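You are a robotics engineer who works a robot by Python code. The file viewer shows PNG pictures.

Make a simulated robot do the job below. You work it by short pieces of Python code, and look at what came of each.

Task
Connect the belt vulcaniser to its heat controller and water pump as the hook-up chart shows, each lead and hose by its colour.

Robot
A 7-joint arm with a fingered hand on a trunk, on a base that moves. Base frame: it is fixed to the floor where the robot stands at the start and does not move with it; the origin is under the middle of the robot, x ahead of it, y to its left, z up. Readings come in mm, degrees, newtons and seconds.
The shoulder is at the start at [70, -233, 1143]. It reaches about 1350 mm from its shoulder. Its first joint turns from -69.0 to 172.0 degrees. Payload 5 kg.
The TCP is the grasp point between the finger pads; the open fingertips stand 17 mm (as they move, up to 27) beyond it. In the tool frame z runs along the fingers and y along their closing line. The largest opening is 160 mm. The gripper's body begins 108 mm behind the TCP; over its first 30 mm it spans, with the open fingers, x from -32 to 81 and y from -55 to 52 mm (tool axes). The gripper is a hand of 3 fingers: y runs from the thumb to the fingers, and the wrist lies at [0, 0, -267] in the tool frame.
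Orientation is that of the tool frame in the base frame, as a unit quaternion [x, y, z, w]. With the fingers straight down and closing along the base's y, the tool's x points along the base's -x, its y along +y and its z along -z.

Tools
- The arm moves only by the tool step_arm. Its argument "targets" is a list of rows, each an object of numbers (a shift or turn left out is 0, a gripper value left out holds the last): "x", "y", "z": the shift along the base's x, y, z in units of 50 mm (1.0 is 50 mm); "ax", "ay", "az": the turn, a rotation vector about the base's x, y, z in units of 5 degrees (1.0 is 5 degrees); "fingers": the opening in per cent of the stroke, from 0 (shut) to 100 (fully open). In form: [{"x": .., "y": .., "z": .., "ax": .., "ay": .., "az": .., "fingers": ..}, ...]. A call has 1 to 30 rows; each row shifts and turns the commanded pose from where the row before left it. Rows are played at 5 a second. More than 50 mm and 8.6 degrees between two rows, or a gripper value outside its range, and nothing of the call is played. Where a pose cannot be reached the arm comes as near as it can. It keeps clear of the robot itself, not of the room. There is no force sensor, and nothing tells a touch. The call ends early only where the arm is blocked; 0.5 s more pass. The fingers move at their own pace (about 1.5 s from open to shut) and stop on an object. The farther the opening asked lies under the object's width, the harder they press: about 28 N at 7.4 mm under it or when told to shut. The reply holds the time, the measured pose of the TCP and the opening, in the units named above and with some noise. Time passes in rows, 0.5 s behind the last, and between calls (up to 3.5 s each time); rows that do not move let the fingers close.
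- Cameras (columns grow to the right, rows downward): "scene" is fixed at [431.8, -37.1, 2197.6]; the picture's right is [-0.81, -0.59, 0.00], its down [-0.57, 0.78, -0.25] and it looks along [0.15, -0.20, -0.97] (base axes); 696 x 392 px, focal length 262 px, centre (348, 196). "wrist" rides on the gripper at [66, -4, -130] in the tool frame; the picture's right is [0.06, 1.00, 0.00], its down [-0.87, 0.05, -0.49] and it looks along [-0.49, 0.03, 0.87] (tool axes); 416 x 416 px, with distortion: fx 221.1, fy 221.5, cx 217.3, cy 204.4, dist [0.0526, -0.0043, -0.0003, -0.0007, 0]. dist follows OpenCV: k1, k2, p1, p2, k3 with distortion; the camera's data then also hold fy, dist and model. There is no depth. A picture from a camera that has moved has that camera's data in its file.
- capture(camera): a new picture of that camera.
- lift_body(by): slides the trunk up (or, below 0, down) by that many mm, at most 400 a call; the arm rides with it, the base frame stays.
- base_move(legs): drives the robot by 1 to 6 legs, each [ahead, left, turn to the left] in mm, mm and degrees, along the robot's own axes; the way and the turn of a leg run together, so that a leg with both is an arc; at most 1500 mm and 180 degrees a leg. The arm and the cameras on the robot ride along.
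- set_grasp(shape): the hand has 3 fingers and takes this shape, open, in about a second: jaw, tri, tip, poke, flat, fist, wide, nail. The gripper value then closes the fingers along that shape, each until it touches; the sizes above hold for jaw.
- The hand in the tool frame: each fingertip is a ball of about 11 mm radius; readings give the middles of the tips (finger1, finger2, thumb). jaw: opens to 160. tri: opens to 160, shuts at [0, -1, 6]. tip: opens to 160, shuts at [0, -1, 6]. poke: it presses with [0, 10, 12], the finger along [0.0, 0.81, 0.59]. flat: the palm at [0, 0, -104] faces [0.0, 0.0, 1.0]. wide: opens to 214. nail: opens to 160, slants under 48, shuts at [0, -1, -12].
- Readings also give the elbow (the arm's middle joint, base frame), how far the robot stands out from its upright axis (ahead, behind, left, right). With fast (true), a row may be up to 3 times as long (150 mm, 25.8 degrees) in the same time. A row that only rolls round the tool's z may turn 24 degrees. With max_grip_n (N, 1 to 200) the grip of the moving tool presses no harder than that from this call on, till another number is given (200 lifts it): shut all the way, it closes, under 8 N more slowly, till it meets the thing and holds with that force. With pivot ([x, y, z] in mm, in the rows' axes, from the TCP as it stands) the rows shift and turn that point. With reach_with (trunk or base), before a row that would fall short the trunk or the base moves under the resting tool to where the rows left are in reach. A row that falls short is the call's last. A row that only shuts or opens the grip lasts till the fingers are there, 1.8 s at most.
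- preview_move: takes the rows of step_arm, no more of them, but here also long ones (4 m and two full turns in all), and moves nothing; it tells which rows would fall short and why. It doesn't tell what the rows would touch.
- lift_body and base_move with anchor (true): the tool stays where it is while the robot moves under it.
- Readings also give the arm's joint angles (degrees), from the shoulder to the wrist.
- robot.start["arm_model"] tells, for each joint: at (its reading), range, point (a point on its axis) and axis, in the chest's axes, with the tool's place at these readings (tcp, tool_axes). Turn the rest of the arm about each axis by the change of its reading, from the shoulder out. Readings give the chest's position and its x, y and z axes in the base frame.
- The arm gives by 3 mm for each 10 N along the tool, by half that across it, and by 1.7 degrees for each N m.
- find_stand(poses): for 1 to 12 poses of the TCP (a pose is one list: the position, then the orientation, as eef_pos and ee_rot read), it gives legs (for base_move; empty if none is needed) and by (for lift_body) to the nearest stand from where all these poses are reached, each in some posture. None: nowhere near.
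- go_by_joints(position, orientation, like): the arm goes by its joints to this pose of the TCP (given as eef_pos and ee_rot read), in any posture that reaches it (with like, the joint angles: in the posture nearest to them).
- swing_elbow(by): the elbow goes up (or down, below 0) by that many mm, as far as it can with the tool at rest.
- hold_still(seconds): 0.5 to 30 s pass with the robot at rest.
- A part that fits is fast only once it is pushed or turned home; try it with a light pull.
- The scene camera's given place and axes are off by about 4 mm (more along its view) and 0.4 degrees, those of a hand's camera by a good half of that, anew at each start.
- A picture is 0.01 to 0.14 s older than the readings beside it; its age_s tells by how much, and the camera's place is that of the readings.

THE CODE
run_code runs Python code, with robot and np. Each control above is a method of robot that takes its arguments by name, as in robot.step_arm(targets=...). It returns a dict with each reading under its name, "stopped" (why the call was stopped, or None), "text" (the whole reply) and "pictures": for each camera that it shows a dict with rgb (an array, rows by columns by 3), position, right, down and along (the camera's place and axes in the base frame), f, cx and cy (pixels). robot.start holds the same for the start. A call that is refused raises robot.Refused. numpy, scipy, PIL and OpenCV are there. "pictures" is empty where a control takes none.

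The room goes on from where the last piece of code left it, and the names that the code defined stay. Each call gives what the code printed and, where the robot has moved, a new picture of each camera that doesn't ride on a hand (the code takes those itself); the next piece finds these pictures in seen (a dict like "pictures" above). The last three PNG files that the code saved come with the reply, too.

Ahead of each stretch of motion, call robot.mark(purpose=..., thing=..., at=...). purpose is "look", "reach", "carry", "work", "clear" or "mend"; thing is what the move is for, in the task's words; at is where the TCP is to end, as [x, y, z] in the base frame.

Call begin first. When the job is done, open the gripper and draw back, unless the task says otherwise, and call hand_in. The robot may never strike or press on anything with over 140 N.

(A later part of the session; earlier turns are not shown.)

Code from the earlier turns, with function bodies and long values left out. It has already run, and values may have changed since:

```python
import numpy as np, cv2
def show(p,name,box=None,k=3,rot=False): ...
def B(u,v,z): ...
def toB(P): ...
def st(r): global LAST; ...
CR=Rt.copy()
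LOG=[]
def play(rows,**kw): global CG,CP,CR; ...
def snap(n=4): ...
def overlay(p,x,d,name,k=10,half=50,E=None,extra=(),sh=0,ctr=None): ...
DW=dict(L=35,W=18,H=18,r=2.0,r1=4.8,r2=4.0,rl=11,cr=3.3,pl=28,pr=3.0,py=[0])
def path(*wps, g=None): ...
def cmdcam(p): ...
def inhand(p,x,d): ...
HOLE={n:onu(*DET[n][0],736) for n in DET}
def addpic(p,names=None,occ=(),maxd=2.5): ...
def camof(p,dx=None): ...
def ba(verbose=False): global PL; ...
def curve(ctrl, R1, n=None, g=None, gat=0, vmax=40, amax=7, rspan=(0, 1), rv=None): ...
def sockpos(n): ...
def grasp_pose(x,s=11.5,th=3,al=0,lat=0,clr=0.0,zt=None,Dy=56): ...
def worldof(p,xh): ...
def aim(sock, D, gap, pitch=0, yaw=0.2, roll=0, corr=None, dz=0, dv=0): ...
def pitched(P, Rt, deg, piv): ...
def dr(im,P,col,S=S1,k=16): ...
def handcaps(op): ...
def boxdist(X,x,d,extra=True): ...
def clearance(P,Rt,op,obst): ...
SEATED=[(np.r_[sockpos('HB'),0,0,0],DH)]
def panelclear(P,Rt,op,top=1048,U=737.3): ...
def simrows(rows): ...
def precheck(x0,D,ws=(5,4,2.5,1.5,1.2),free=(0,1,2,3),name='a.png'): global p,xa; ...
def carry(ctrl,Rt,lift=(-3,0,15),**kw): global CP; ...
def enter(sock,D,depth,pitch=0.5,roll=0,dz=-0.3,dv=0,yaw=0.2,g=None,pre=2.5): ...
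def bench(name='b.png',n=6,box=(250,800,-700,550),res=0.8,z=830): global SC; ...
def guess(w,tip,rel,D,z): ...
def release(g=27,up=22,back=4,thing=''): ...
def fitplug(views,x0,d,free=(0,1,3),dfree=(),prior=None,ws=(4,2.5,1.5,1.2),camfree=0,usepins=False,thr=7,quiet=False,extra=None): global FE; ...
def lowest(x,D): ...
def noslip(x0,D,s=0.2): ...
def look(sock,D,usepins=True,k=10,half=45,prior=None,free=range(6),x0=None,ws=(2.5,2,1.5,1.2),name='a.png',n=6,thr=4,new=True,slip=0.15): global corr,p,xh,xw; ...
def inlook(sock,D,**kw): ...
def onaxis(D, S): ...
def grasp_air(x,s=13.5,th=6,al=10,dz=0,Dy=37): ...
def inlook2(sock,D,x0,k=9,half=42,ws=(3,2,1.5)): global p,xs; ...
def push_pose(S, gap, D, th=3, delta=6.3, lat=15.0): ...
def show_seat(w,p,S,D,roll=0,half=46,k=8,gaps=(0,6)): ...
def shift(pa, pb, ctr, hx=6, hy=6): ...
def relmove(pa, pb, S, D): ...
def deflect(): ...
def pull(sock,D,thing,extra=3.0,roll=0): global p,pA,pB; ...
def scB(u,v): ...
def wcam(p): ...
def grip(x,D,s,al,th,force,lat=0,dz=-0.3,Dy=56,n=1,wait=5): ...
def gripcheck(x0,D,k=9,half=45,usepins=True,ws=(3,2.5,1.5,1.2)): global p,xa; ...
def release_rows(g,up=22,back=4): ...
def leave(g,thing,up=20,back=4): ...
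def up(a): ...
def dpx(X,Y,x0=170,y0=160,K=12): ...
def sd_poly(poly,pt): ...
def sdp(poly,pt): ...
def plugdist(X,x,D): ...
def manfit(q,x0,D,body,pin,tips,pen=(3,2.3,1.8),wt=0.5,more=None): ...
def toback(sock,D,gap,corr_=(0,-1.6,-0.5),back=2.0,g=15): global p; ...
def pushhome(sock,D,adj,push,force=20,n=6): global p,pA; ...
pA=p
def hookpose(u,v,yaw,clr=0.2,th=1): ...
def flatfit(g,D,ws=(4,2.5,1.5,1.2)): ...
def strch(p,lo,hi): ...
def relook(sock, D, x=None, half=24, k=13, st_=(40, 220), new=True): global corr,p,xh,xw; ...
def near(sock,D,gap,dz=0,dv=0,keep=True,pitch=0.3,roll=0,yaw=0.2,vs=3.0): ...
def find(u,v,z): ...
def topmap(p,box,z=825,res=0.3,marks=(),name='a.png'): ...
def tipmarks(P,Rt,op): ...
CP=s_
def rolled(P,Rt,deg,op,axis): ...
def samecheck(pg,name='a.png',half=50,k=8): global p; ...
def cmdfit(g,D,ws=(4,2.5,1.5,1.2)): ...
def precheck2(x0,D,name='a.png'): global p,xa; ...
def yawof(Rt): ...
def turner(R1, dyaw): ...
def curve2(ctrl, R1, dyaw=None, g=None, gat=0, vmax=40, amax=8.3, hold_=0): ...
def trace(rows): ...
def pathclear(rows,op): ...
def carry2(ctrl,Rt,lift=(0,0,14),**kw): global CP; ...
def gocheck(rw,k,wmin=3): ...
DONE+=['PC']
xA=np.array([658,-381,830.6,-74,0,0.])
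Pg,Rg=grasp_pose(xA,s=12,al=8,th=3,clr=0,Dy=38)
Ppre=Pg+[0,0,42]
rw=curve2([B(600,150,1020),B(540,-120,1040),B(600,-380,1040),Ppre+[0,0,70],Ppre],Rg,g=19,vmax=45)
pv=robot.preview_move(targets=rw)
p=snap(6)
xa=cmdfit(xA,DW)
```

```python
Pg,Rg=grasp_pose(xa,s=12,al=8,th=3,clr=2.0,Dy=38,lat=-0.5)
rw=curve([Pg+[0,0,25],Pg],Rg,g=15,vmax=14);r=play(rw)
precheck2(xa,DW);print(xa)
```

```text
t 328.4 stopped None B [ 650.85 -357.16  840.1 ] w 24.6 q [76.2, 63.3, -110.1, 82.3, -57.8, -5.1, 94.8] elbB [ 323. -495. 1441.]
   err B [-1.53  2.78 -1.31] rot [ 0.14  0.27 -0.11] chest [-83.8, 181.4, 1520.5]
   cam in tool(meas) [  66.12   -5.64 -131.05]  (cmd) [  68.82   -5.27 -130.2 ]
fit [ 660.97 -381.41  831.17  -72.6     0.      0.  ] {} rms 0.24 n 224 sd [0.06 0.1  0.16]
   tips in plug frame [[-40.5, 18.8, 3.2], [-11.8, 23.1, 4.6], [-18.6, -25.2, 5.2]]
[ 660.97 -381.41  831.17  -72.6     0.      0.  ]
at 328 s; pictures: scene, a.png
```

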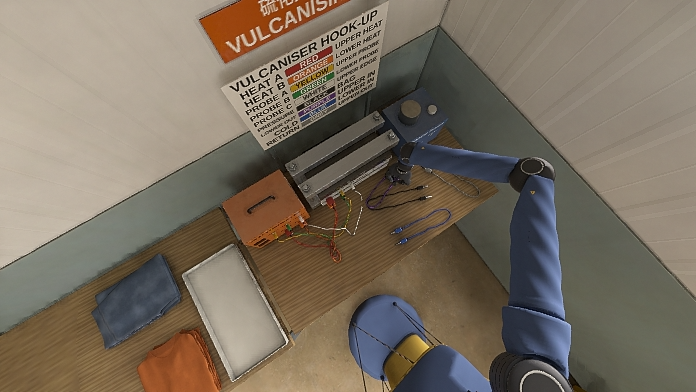

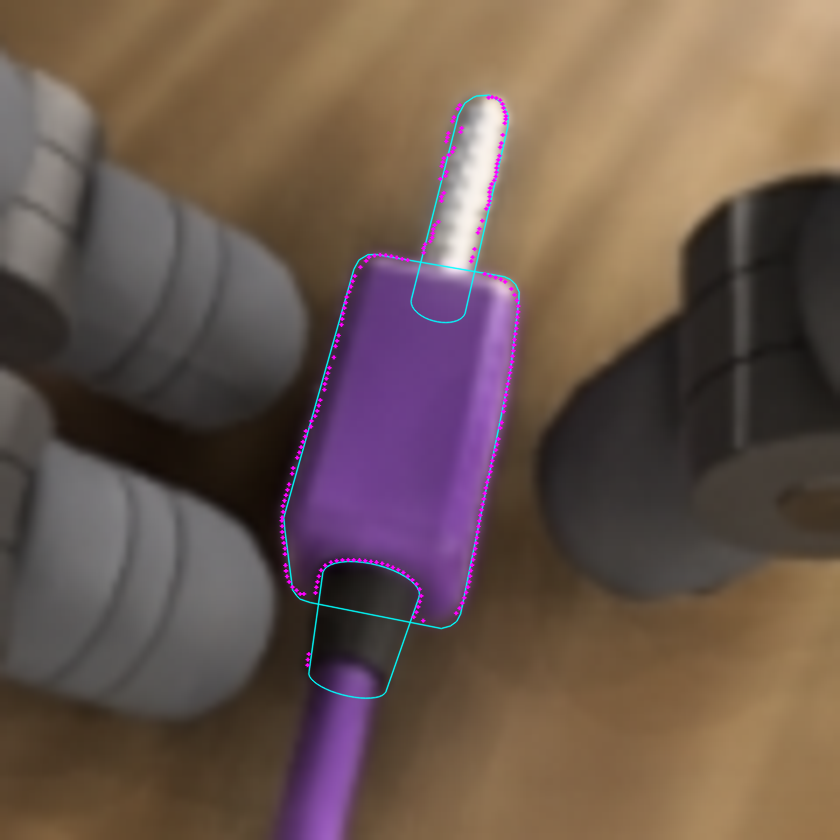

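```python
grip(xa,DW,s=12.3,al=8,th=3,force=15,dz=-1.8,Dy=38)
gripcheck(xa,DW);pg=p
```

```text
adjust [ 0.1   2.08 -1.8 ] 0.2
t 330.7 stopped None B [ 650.73 -354.31  839.5 ] w 10.9 q [76.0, 63.1, -110.0, 82.2, -57.6, -5.2, 95.0] elbB [ 324. -492. 1438.]
   err B [-1.75  3.54 -0.11] rot [0.2  0.12 0.1 ] chest [-83.8, 181.7, 1520.5]
[[15.1, 13.8, 6.4], [-14.8, 17.6, 5.2], [-0.4, -16.9, 5.2]]
   cam in tool(meas) [  67.16   -4.08 -130.03]  (cmd) [  70.59   -4.23 -130.4 ]
fit [ 661.25 -382.25  830.82  -70.74   -0.44   -3.19] {} rms 0.21 n 156 sd [0.12 0.24 0.3  0.18 0.55 0.84]
   tips in plug frame [[-42.1, 11.8, 1.8], [-12.9, 18.6, 5.2], [-23.5, -17.2, 2.6]]
at 331 s; pictures: scene, a.png
```

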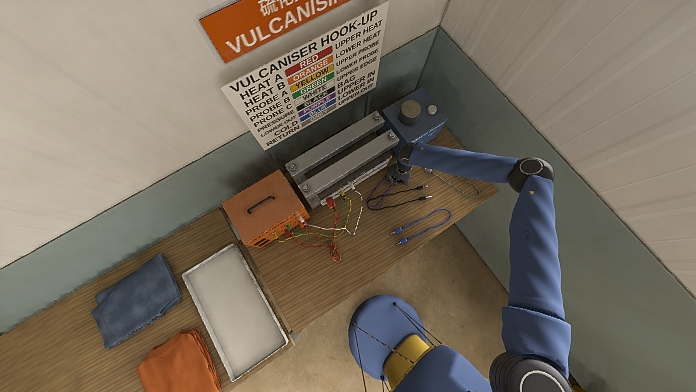

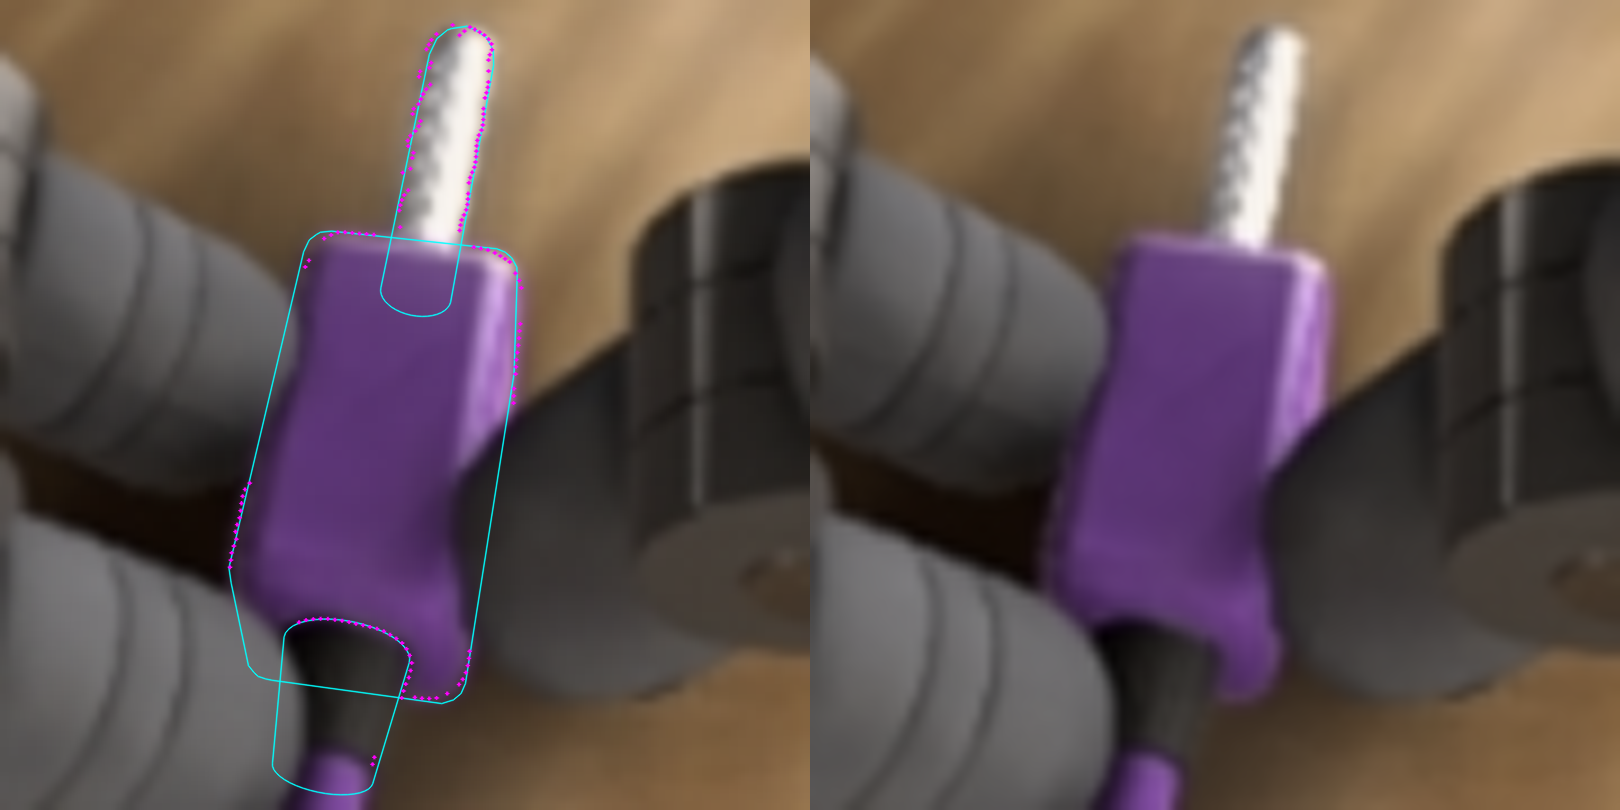

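```python
P1,R1=aim('LOUT',DW,8,pitch=-0.4,roll=-3,corr=np.array([-1.2,3,0,0,0,0]),dz=0.5)
rw=carry2([CP+B(-10,5,55),P1+B(-30,0,3),P1],R1,vmax=20,hold_=0)
print(len(rw),toB(P1),pathclear(rw,14))
robot.mark(purpose='carry',thing='purple hose to LOWER OUT',at=P1.tolist())
if gocheck(rw,3):
    look('LOUT',DW,k=9,half=50)
```

```text
13 [ 676.37 -305.66  898.85] [18, 18, 18, 21, 25, 30, 36, 40, 44, 45, 45, 39, 31]
t 331.7 stopped None B [ 651.23 -355.62  852.8 ] w 10.9 q [76.9, 63.8, -109.4, 83.2, -58.9, -5.3, 95.1] elbB [ 321. -497. 1446.]
   err B [-1.26  2.24 -0.81] rot [0.05 0.05 0.1 ] chest [-83.8, 181.6, 1520.5]
[[15.1, 13.8, 6.4], [-14.8, 17.6, 5.2], [-0.4, -16.9, 5.2]]
t 334.2 stopped None B [ 673.79 -301.8   900.7 ] w 10.8 q [84.9, 62.3, -115.6, 87.3, -57.4, -3.2, 29.4] elbB [ 338. -488. 1480.]
   err B [-2.58  3.86  1.85] rot [-0.35  0.15  0.09] chest [-81.7, 180.6, 1521.5]
[[15.1, 13.8, 6.4], [-14.8, 17.6, 5.2], [-0.4, -16.9, 5.2]]
   cam in tool(meas) [  65.05   -5.68 -128.13]  (cmd) [  66.66   -0.96 -130.36]
fit [ 702.32 -305.29  889.42    0.19   -0.57   -1.81] {} rms 0.16 n 150 sd [0.17 0.08 0.26 0.21 0.64 0.71]
   tips in plug frame [[-42.1, 11.8, 2.1], [-12.9, 18.6, 5.4], [-23.5, -17.2, 3.6]]
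   moved in hand [ 0.03  0.02 -0.66 -0.01 -0.17  1.19] tip [ 0.03  0.02 -0.75]
plane [737.76  -3.59] chi 0.36
   holes seen ['UOUT'] [-0.09 -0.53  0.16 -0.04 -0.01 -0.07]
   world plug [ 701.11 -302.79  890.54    0.3    -0.63   -2.14] tip-sock [-7.74 -0.83  0.58] face-sock [-37.74  -0.98   0.9 ]
at 334 s; pictures: scene, a.png
```

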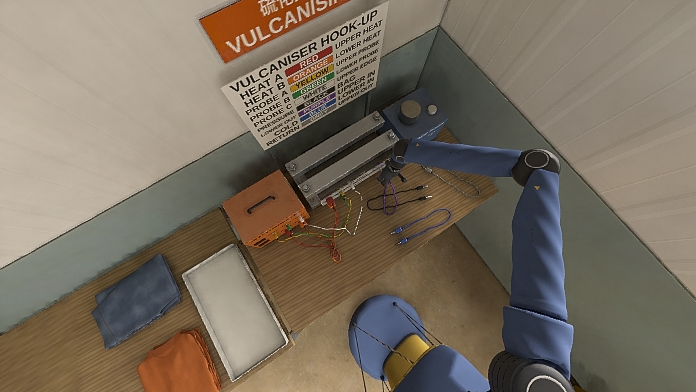

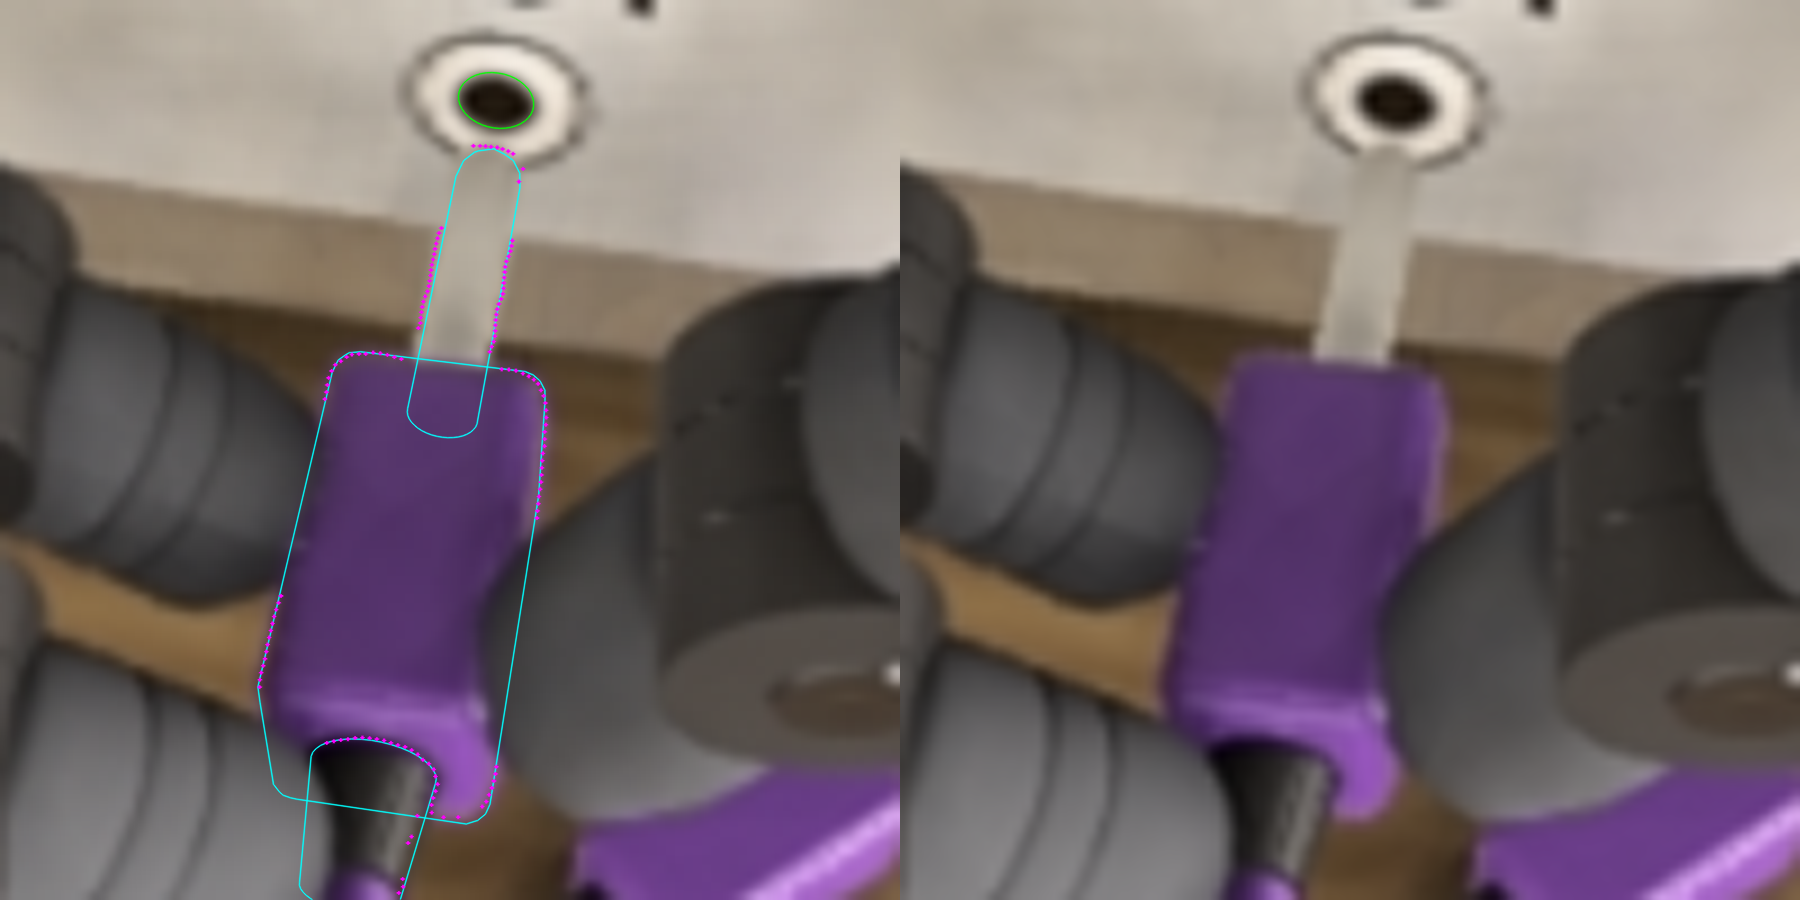

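```python
robot.mark(purpose='work',thing='purple hose into LOWER OUT',at=(CP+B(38,0,0)).tolist())
near('LOUT',DW,1.2,dz=0.2)
relook('LOUT',DW,half=26)
```

```text
move [ 6.54  0.88 -0.41]
t 335.3 stopped None B [ 682.16 -302.15  898.1 ] w 10.8 q [84.7, 61.7, -115.4, 86.2, -57.4, -2.9, 29.2] elbB [ 343. -484. 1480.]
   err B [-0.76  2.63 -0.34] rot [-0.32  0.04  0.09] chest [-81.7, 180.5, 1521.5]
[[15.1, 13.8, 6.4], [-14.8, 17.6, 5.2], [-0.4, -16.9, 5.2]]
   cam in tool(meas) [  66.12   -5.32 -130.54]  (cmd) [  66.41   -2.04 -130.35]
plane [737.76  -3.54] chi 0.36
   holes ['UOUT'] corr [-0.23  1.96 -0.04] tip-sock [-0.19 -0.51 -0.95] [ 0.32 -0.6  -2.09]
at 335 s; pictures: scene, a.png
```

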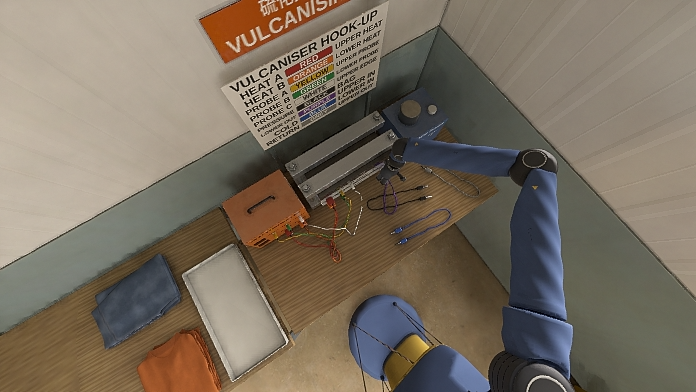

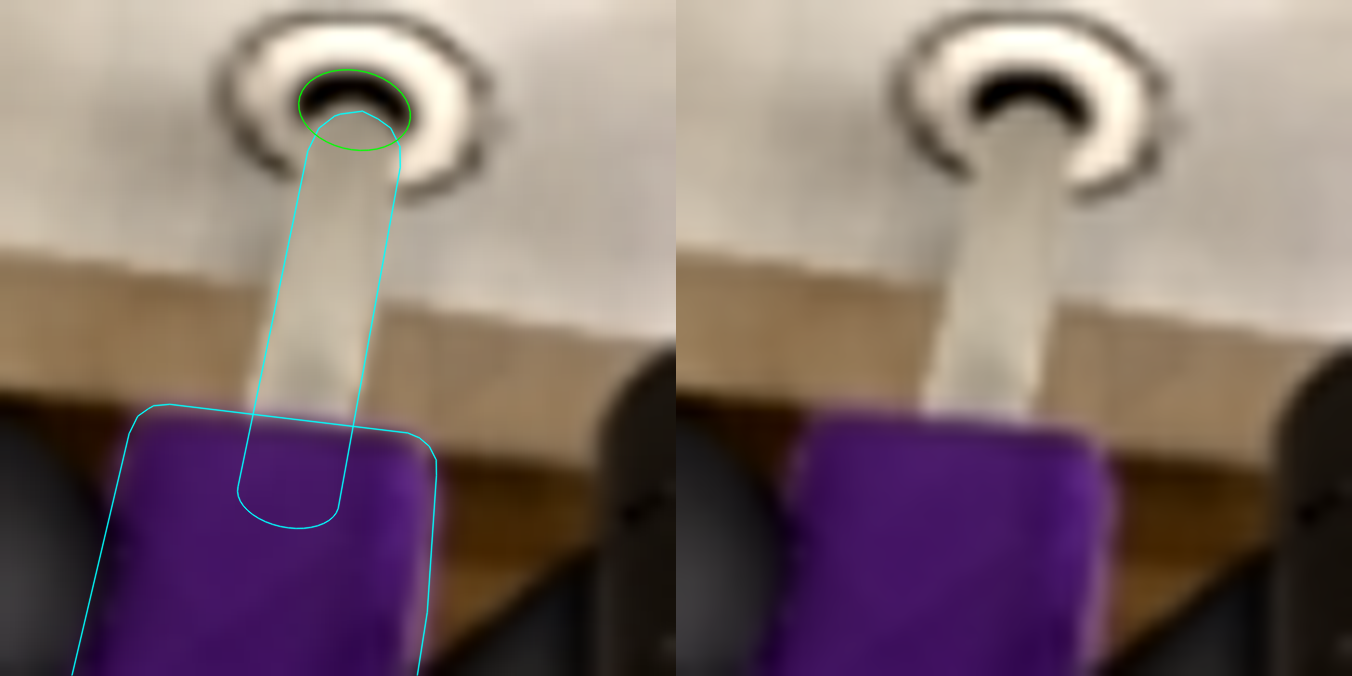

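```python
r=play(path((CP+B(1.5,0.3,0.8),CR,1),(CP+B(9,0.3,0.8),CR,3)));print(r['fingertips'])
relook('LOUT',DW,half=26);print(deflect())
```

```text
t 336.4 stopped None B [ 691.09 -302.29  899.3 ] w 10.8 q [85.4, 60.8, -116.5, 84.9, -56.9, -1.9, 29.0] elbB [ 349. -477. 1483.]
   err B [-0.83  2.19  0.06] rot [-0.32  0.04  0.09] chest [-81.7, 180.6, 1522.8]
[[15.1, 13.8, 6.4], [-14.8, 17.6, 5.2], [-0.4, -16.9, 5.2]]
   cam in tool(meas) [  67.66   -4.57 -130.43]  (cmd) [  68.05   -1.72 -130.64]
plane [737.74  -3.42] chi 0.36
   holes ['UOUT'] corr [-1.19  1.57  0.13] tip-sock [ 7.9  -0.73 -0.07] [ 0.26 -0.62 -2.06]
-1.0709241632593833
at 336 s; pictures: scene, a.png
```

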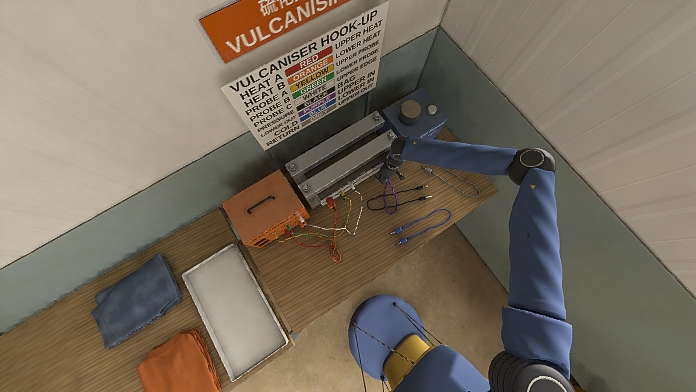

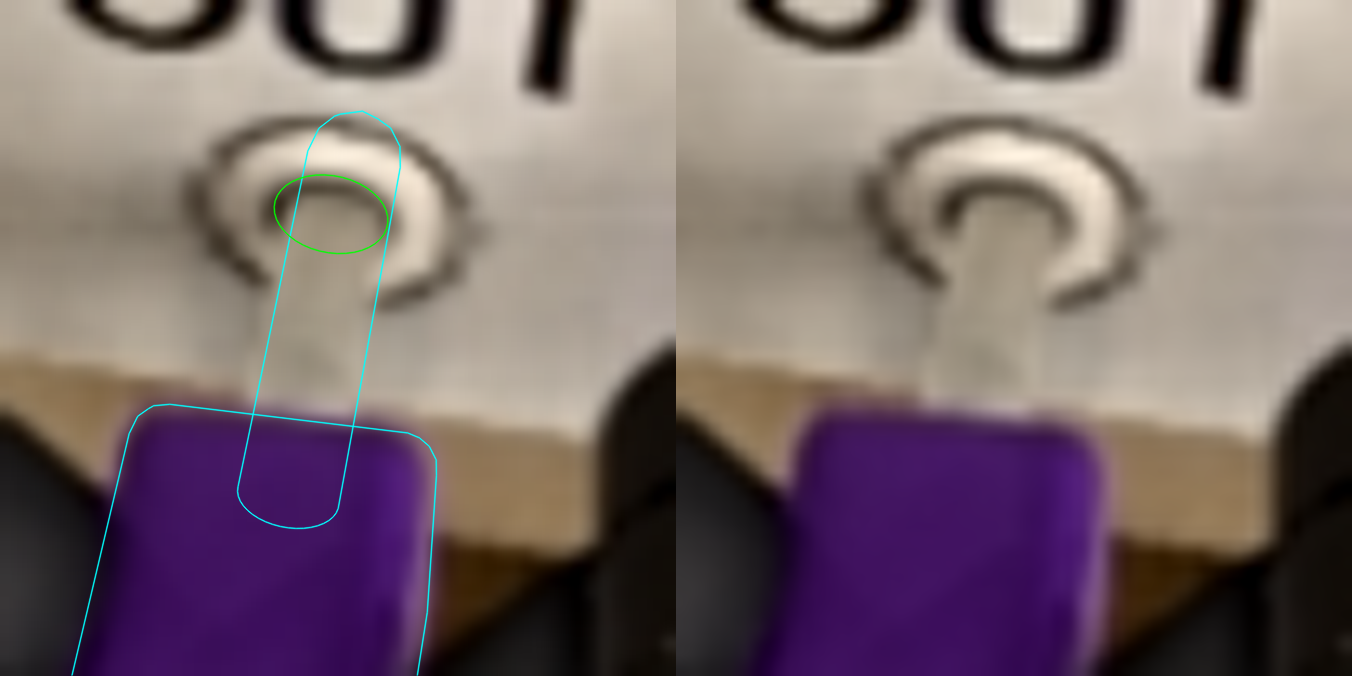

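```python
def home(sock,D,rem,over=6.5,dv=0,dz=0,force=24):
    global p,pA
    pA=p;P1=CP+B(rem-4,dv,dz);P2=CP+B(rem+over,dv,dz)
    r=play(path((P1,CR,max(2,int(np.ceil((rem-4)/4)))),(P2,CR,5))+[{}],max_grip_n=force);print(r['fingertips'])
    p=snap(6);addpic(p,[n_ for n_ in HOLE if not n_.startswith(sock) and n_ not in DONE])
    if p['obs']: ba()
    print('   deflect',deflect(),list(p['obs']));show_seat(camof(p),p,sockpos(sock),D,gaps=(0,5))
home('LOUT',DW,22.1,dv=0.3)
```

```text
t 338.7 stopped None B [ 712.27 -301.73  899.7 ] w 10.0 q [84.9, 58.4, -116.0, 80.5, -57.7, 0.3, 27.6] elbB [ 363. -463. 1478.]
   err B [-8.24  2.45  0.46] rot [-0.32  0.51  0.2 ] chest [-85.7, 182.3, 1522.4]
[[15.1, 13.8, 6.4], [-14.8, 17.6, 5.2], [0.9, -16.6, 4.1]]
   cam in tool(meas) [  67.4    -4.87 -128.61]  (cmd) [  74.04   -1.22 -130.16]
plane [737.7   -3.19] chi 0.36
   deflect -7.228219055331126 ['UOUT']
at 339 s; pictures: scene, a.png
```

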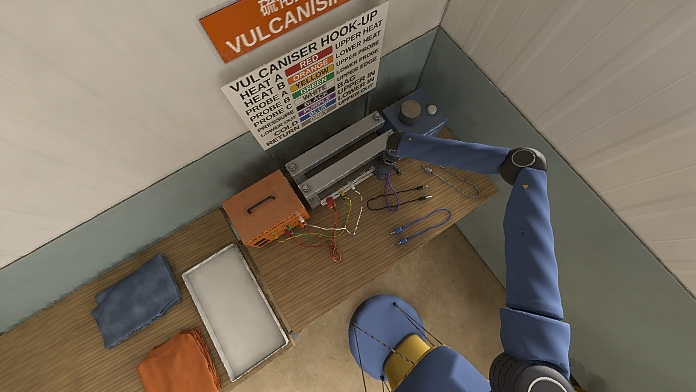

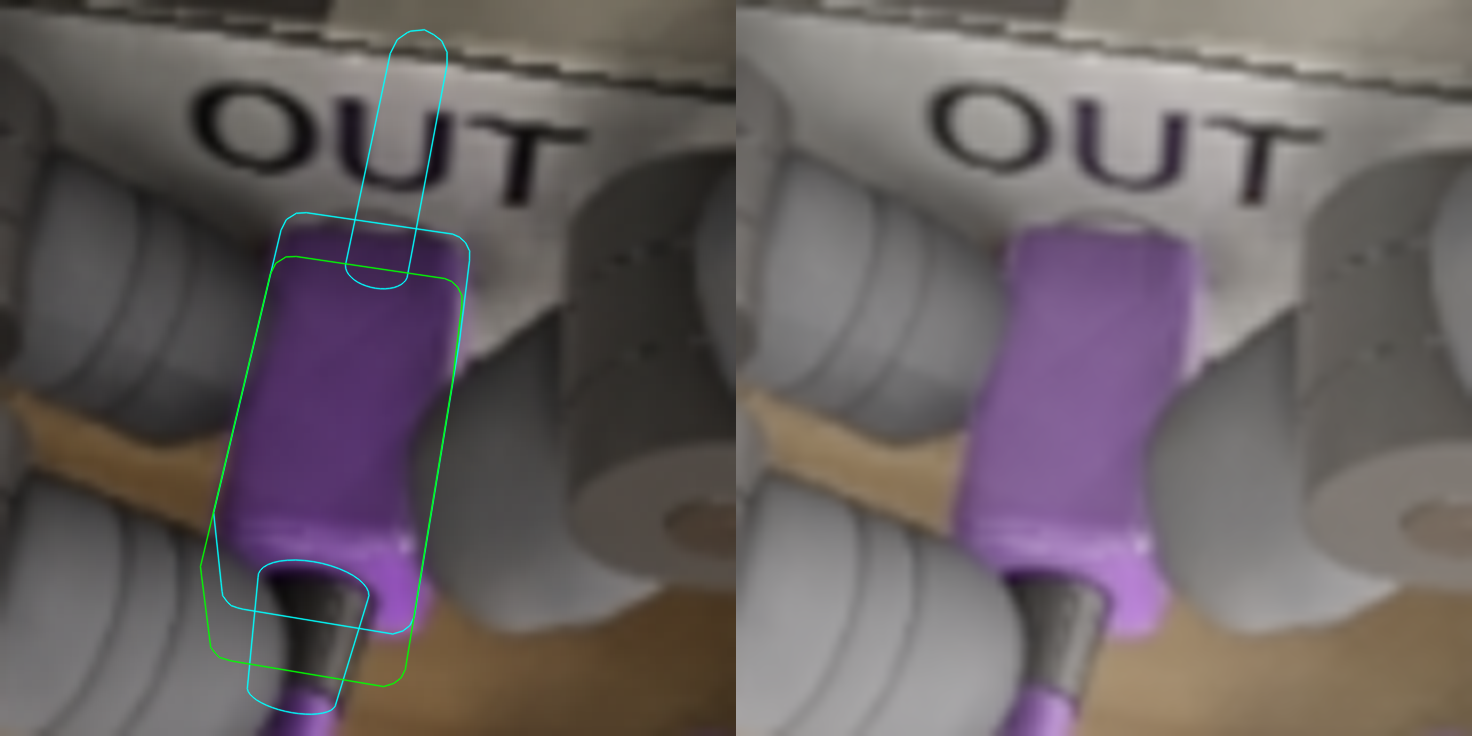

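```python
print(panelclear(p['pos'],p['R'],10,top=1021,U=738.7))
S=sockpos('LOUT');w=camof(p)
xs,d=fitplug([w],[S[0]-0.7,S[1],S[2],0,0,-3],DW,free=range(6),ws=(3,2,1.5),thr=4,extra=onaxis(DW,S));print(xs[:3]-S,xs[3:])
for l in LOG:
    b=toB(l['pos'])
    if b[0]>709 and b[2]<905: print(b.round(1),round(yawof(l['cr']),1),toB(l['cp']).round(1),panelclear(l['pos'],l['R'],l['r']['grip_width'],top=1021,U=738))
show(p,'b.png',k=3,rot=True)
```

```text
(2.2, -4.7)
fit [ 738.15 -301.31  889.47    1.56    0.67   -3.37] {} rms 0.3 n 102 sd [0.34 0.18 0.3  0.38 1.07 0.97]
[-0.51  0.26 -0.2 ] [ 1.56  0.67 -3.37]
[710.7 189.8 879.2] 9.4 [717.5 188.9 878.3] (4.0, -4.8)
[710.9 189.8 879.2] 9.4 [720.  188.9 878.3] (3.7, -5.1)
[710.1 190.  879.3] 9.4 [709.  188.9 878.3] (5.0, -3.6)
[710.   17.4 900.7] 8.6 [718.   16.7 898.5] (4.5, -5.8)
[710.3 -50.8 900.6] 6.9 [716.  -51.4 899.3] (3.4, -5.9)
[712.  -48.6 904.2] 6.9 [711.  -51.4 904.3] (2.6, -6.4)
[709.9 -54.  892.1] 9.5 [716.9 -53.8 891. ] (4.4, 1.6)
[ 712.3 -301.7  899.7] 6.3 [ 720.5 -304.2  899.2] (1.5, -5.4)
at 339 s; pictures: b.png
```

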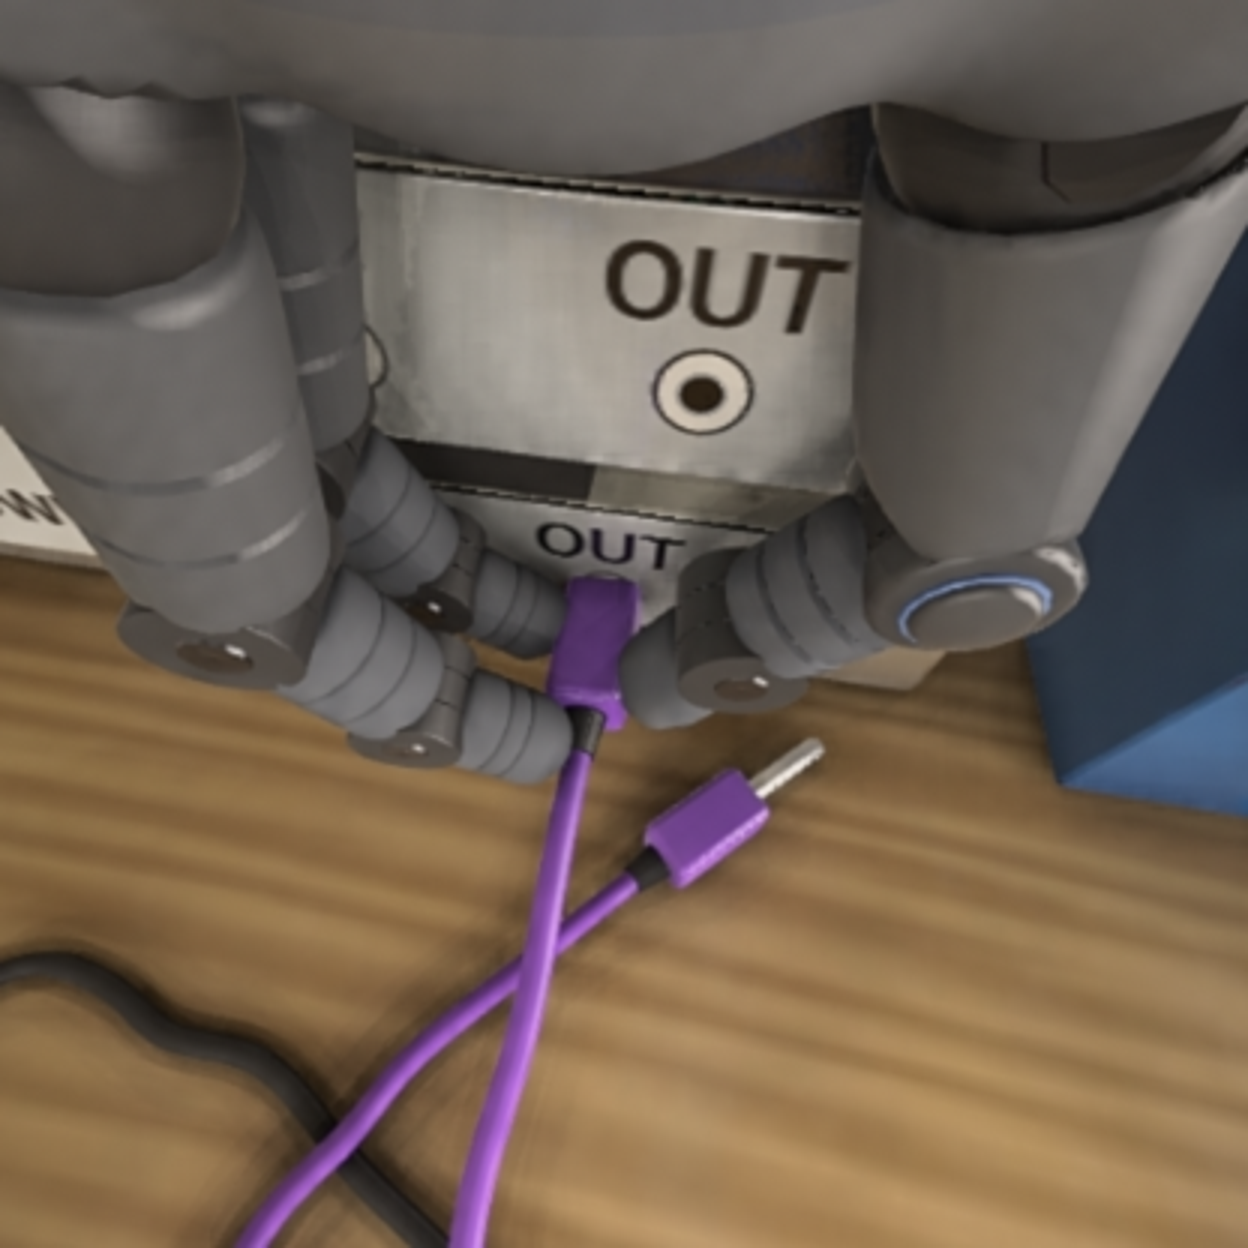

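```python
pull('LOUT',DW,'purple hose at LOWER OUT',extra=3.2)
```

```text
t 339.6 stopped None B [ 710.94 -301.06  899.3 ] w 10.0 q [84.9, 59.1, -115.7, 81.8, -57.5, -0.7, 28.1] elbB [ 359. -468. 1480.]
   err B [0.86 3.12 0.06] rot [-0.32  0.04  0.09] chest [-81.7, 180.7, 1522.9]
   cam in tool(meas) [  66.09   -4.78 -129.74]  (cmd) [  64.71   -1.19 -129.86]
plane [737.68  -3.04] chi 0.36
   panel moved 0.69 plug moved 0.76 plug toward panel 0.07
   deflection now 1.4
at 340 s; pictures: scene, a.png
```

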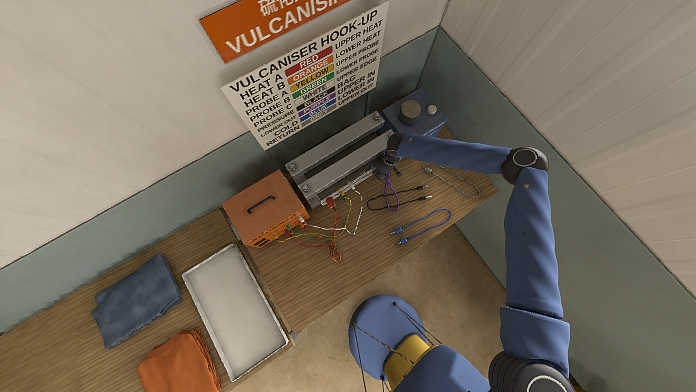

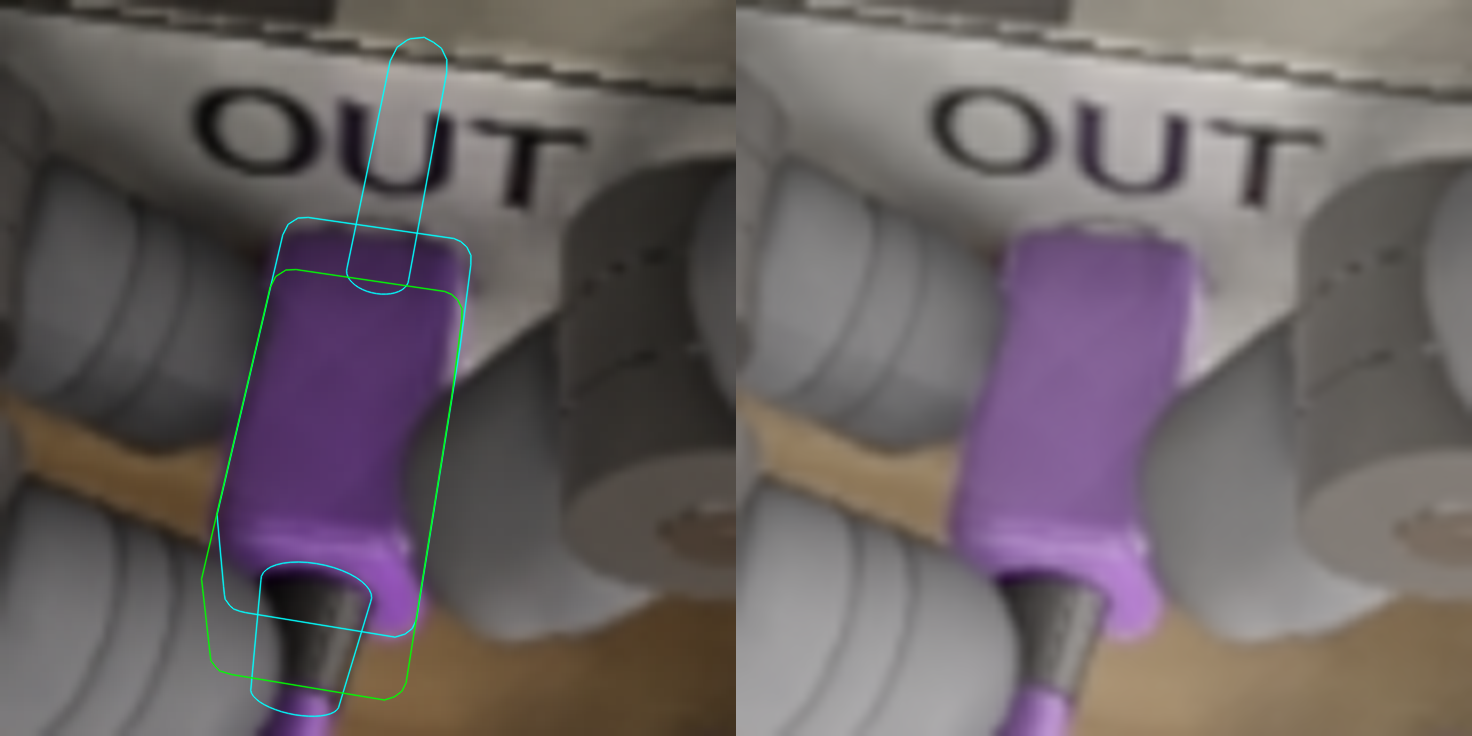

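```python
DONE+=['LOUT'];SEATED.append((np.r_[sockpos('LOUT'),0,0,0],DW))
w=wcam(p);g=guess(w,(822,745),(632,882),DW,830.6);print(g)
xB,d=fitplug([w],g,DW,free=(0,1,3),usepins=True);overlay(w,xB,DW,'a.png',8,50,FE[0][0]);print(xB)
for al in (0,8,15,21,30):
    P,Rt=grasp_pose(xB,s=12,al=al,th=3,clr=0,Dy=38)
    print(al,toB(P).round(1),panelclear(P,Rt,24,top=1021,U=738.7),clearance(P,Rt,24,SEATED[-1:]))
bench('b.png',n=10,box=(250,800,-760,350),res=0.65)
```

```text
len 73.9
[ 713.19 -349.63  830.6   -45.88    0.      0.  ]
fit [ 713.78 -350.07  830.6   -45.04    0.      0.  ] {} rms 0.17 n 234 sd [0.09 0.09 0.15]
[ 713.78 -350.07  830.6   -45.04    0.      0.  ]
0 [ 694.4 -330.7  839.3] (-17.0, -7.0) [-12.5]
8 [ 695.6 -333.3  839.4] (-13.9, -5.7) [-15.1]
15 [ 696.7 -335.8  839.5] (-10.6, -4.1) [-16.9]
21 [ 697.9 -337.9  839.6] (-7.4, -2.3) [-15.2]
30 [ 699.7 -341.3  839.7] (-2.0, 0.9) [-14.8]
at 340 s; pictures: a.png, b.png
```

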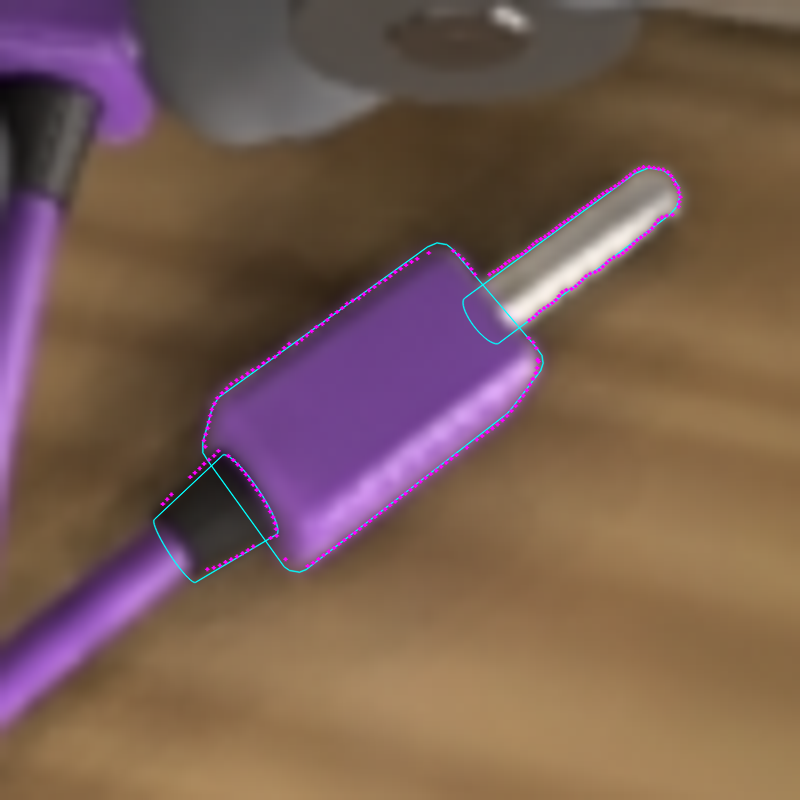

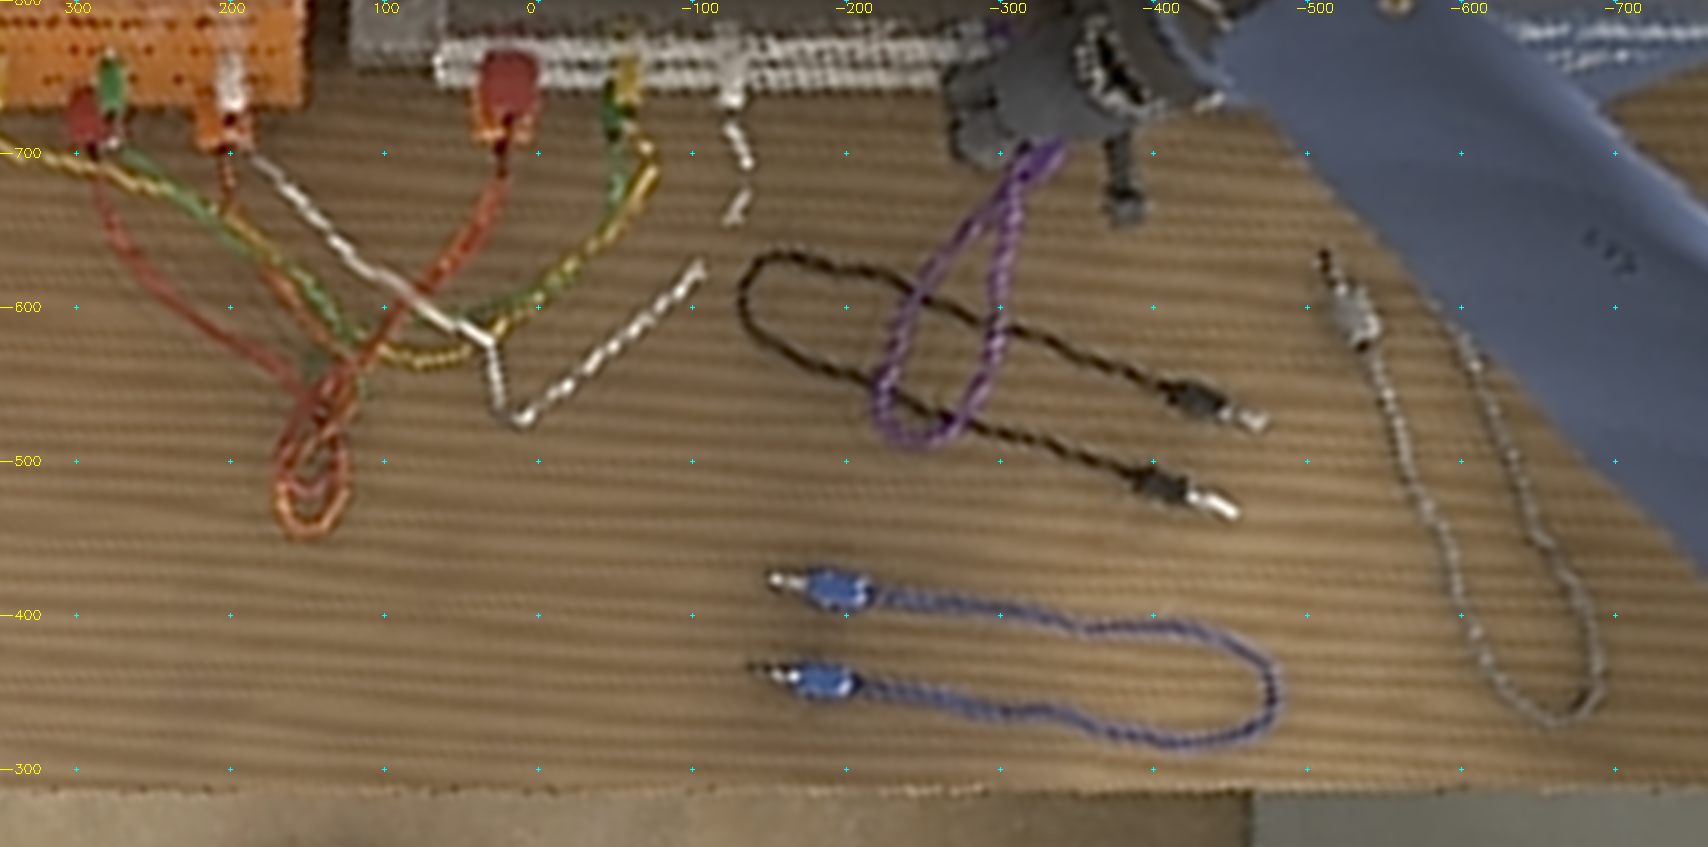

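```python
leave(15,'purple hose at LOWER OUT',up=26,back=8)
xA=np.array([421,-182,830.6,81,0,0.])
Pg,Rg=grasp_pose(xA,s=12,al=8,th=3,clr=0,Dy=38);Ppre=Pg+[0,0,38]+B(1.5,-3,0)
rw=curve2([CP+B(-60,0,40),Ppre+[0,0,70],Ppre],Rg,g=17,vmax=42,hold_=1)
print(len(rw),pathclear(rw,27))
robot.mark(purpose='reach',thing='blue hose plug',at=Pg.tolist())
r=play(rw)
p=snap(6);show(p,'b.png',k=2,rot=True)
xa=cmdfit(xA+[1.5,-3,0,0,0,0],DW);inhand(p,xa,DW);overlay(cmdcam(p),xa,DW,'a.png',8,55,FE[0][0]);print(xa)
```

```text
t 341.5 stopped None B [ 700.66 -301.86  926.4 ] w 24.0 q [86.7, 61.0, -114.9, 84.8, -59.7, -1.4, 28.6] elbB [ 347. -480. 1492.]
   err B [-1.43  2.32  1.16] rot [-0.35  0.15  0.09] chest [-81.0, 181.4, 1523.9]
13 [18, 34, 48, 64, 85, 99, 134, 158, 178, 196, 212, 220, 220]
t 344.5 stopped None B [ 418.54 -207.71  877.7 ] w 26.4 q [83.2, 71.6, -122.8, 119.4, -52.7, -19.1, -37.1] elbB [ 264. -545. 1474.]
   err B [-1.13  1.86  0.29] rot [-0.05 -0.17 -0.06] chest [-83.3, 180.4, 1521.2]
   cam in tool(meas) [  64.71   -5.41 -128.92]  (cmd) [  62.75   -3.79 -129.19]
fit [ 421.09 -185.46  830.83   83.93    0.      0.  ] {} rms 0.22 n 54 sd [0.13 0.2  0.33]
   tips in plug frame [[-41.3, 21.2, 39.6], [-10.7, 23.0, 41.3], [-21.6, -26.9, 42.1]]
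[ 421.09 -185.46  830.83   83.93    0.      0.  ]
at 344 s; pictures: scene, b.png, a.png
```

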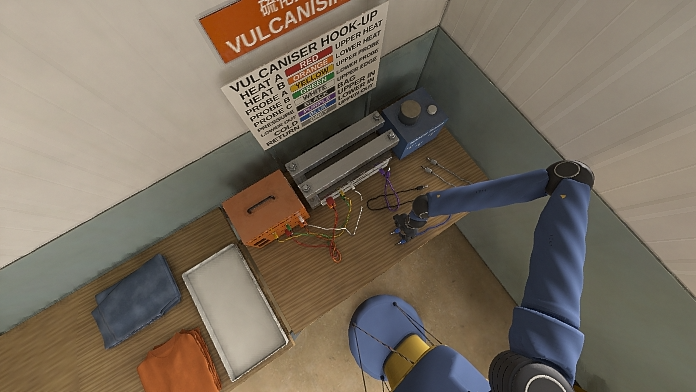

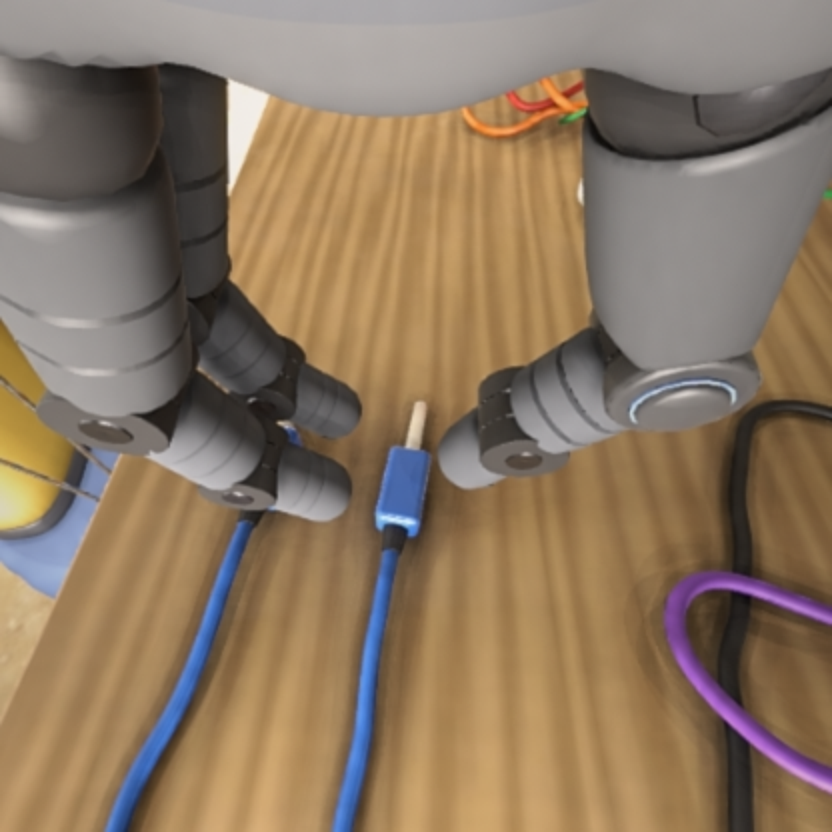

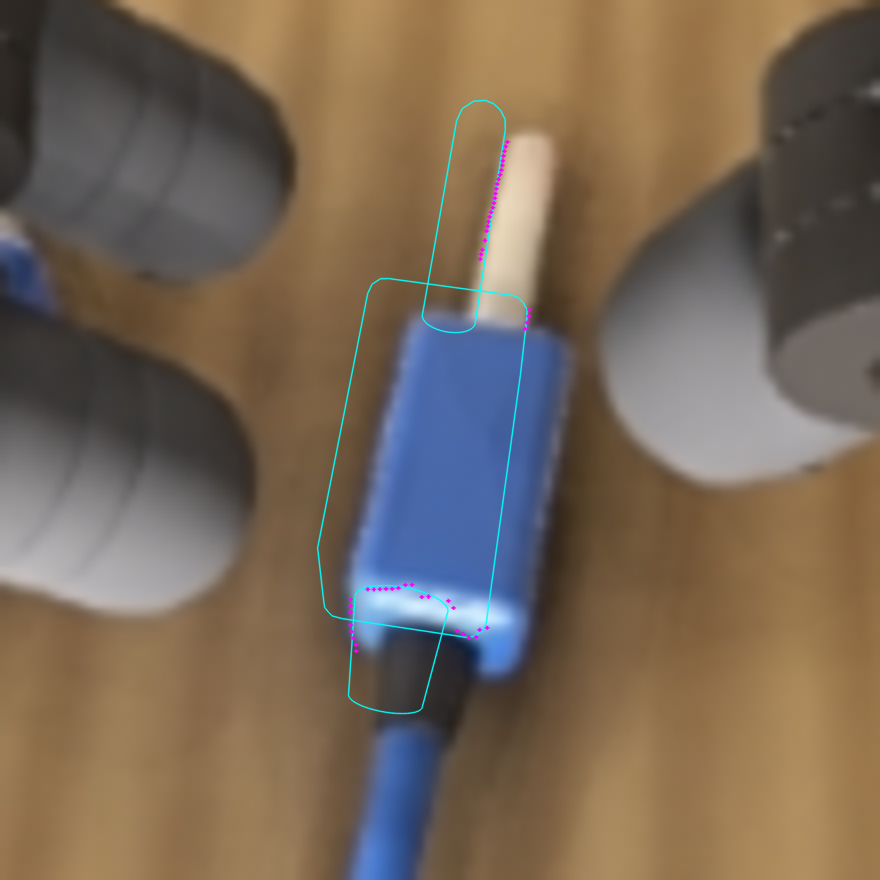

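```python
xa=cmdfit(xa+[5,-4,0,-2,0,0],DW);inhand(p,xa,DW);overlay(cmdcam(p),xa,DW,'b.png',6,50,FE[0][0]);print(xa)
if len(FE[0][0]) and np.linalg.norm(xa[:2]-[426,-189.5])<3:
    Pg,Rg=grasp_pose(xa,s=12.3,al=8,th=3,clr=1.5,Dy=38)
    rw=curve([Pg+[0,0,25],Pg],Rg,g=16,vmax=14);r=play(rw)
    precheck2(xa,DW);print(xa)
```

```text
fit [ 425.83 -189.37  830.83   81.29    0.      0.  ] {} rms 0.23 n 223 sd [0.06 0.11 0.15]
   tips in plug frame [[-39.1, 24.5, 39.6], [-8.6, 27.8, 41.3], [-17.2, -22.5, 42.1]]
[ 425.83 -189.37  830.83   81.29    0.      0.  ]
t 345.7 stopped None B [ 422.7  -211.05  842.7 ] w 25.2 q [79.8, 69.9, -123.0, 115.7, -49.0, -19.2, -39.9] elbB [ 272. -537. 1460.]
   err B [-0.39  3.2   1.79] rot [-0.08 -0.03  0.16] chest [-83.5, 180.4, 1521.2]
   cam in tool(meas) [  66.65   -4.2  -128.69]  (cmd) [  63.16   -3.93 -130.42]
fit [ 424.76 -189.55  829.47   81.2     0.      0.  ] {} rms 0.23 n 244 sd [0.05 0.1  0.13]
   tips in plug frame [[-42.6, 18.4, 5.5], [-12.6, 22.7, 6.2], [-20.7, -27.3, 6.5]]
[ 424.76 -189.55  829.47   81.2     0.      0.  ]
at 346 s; pictures: scene, b.png, a.png
```

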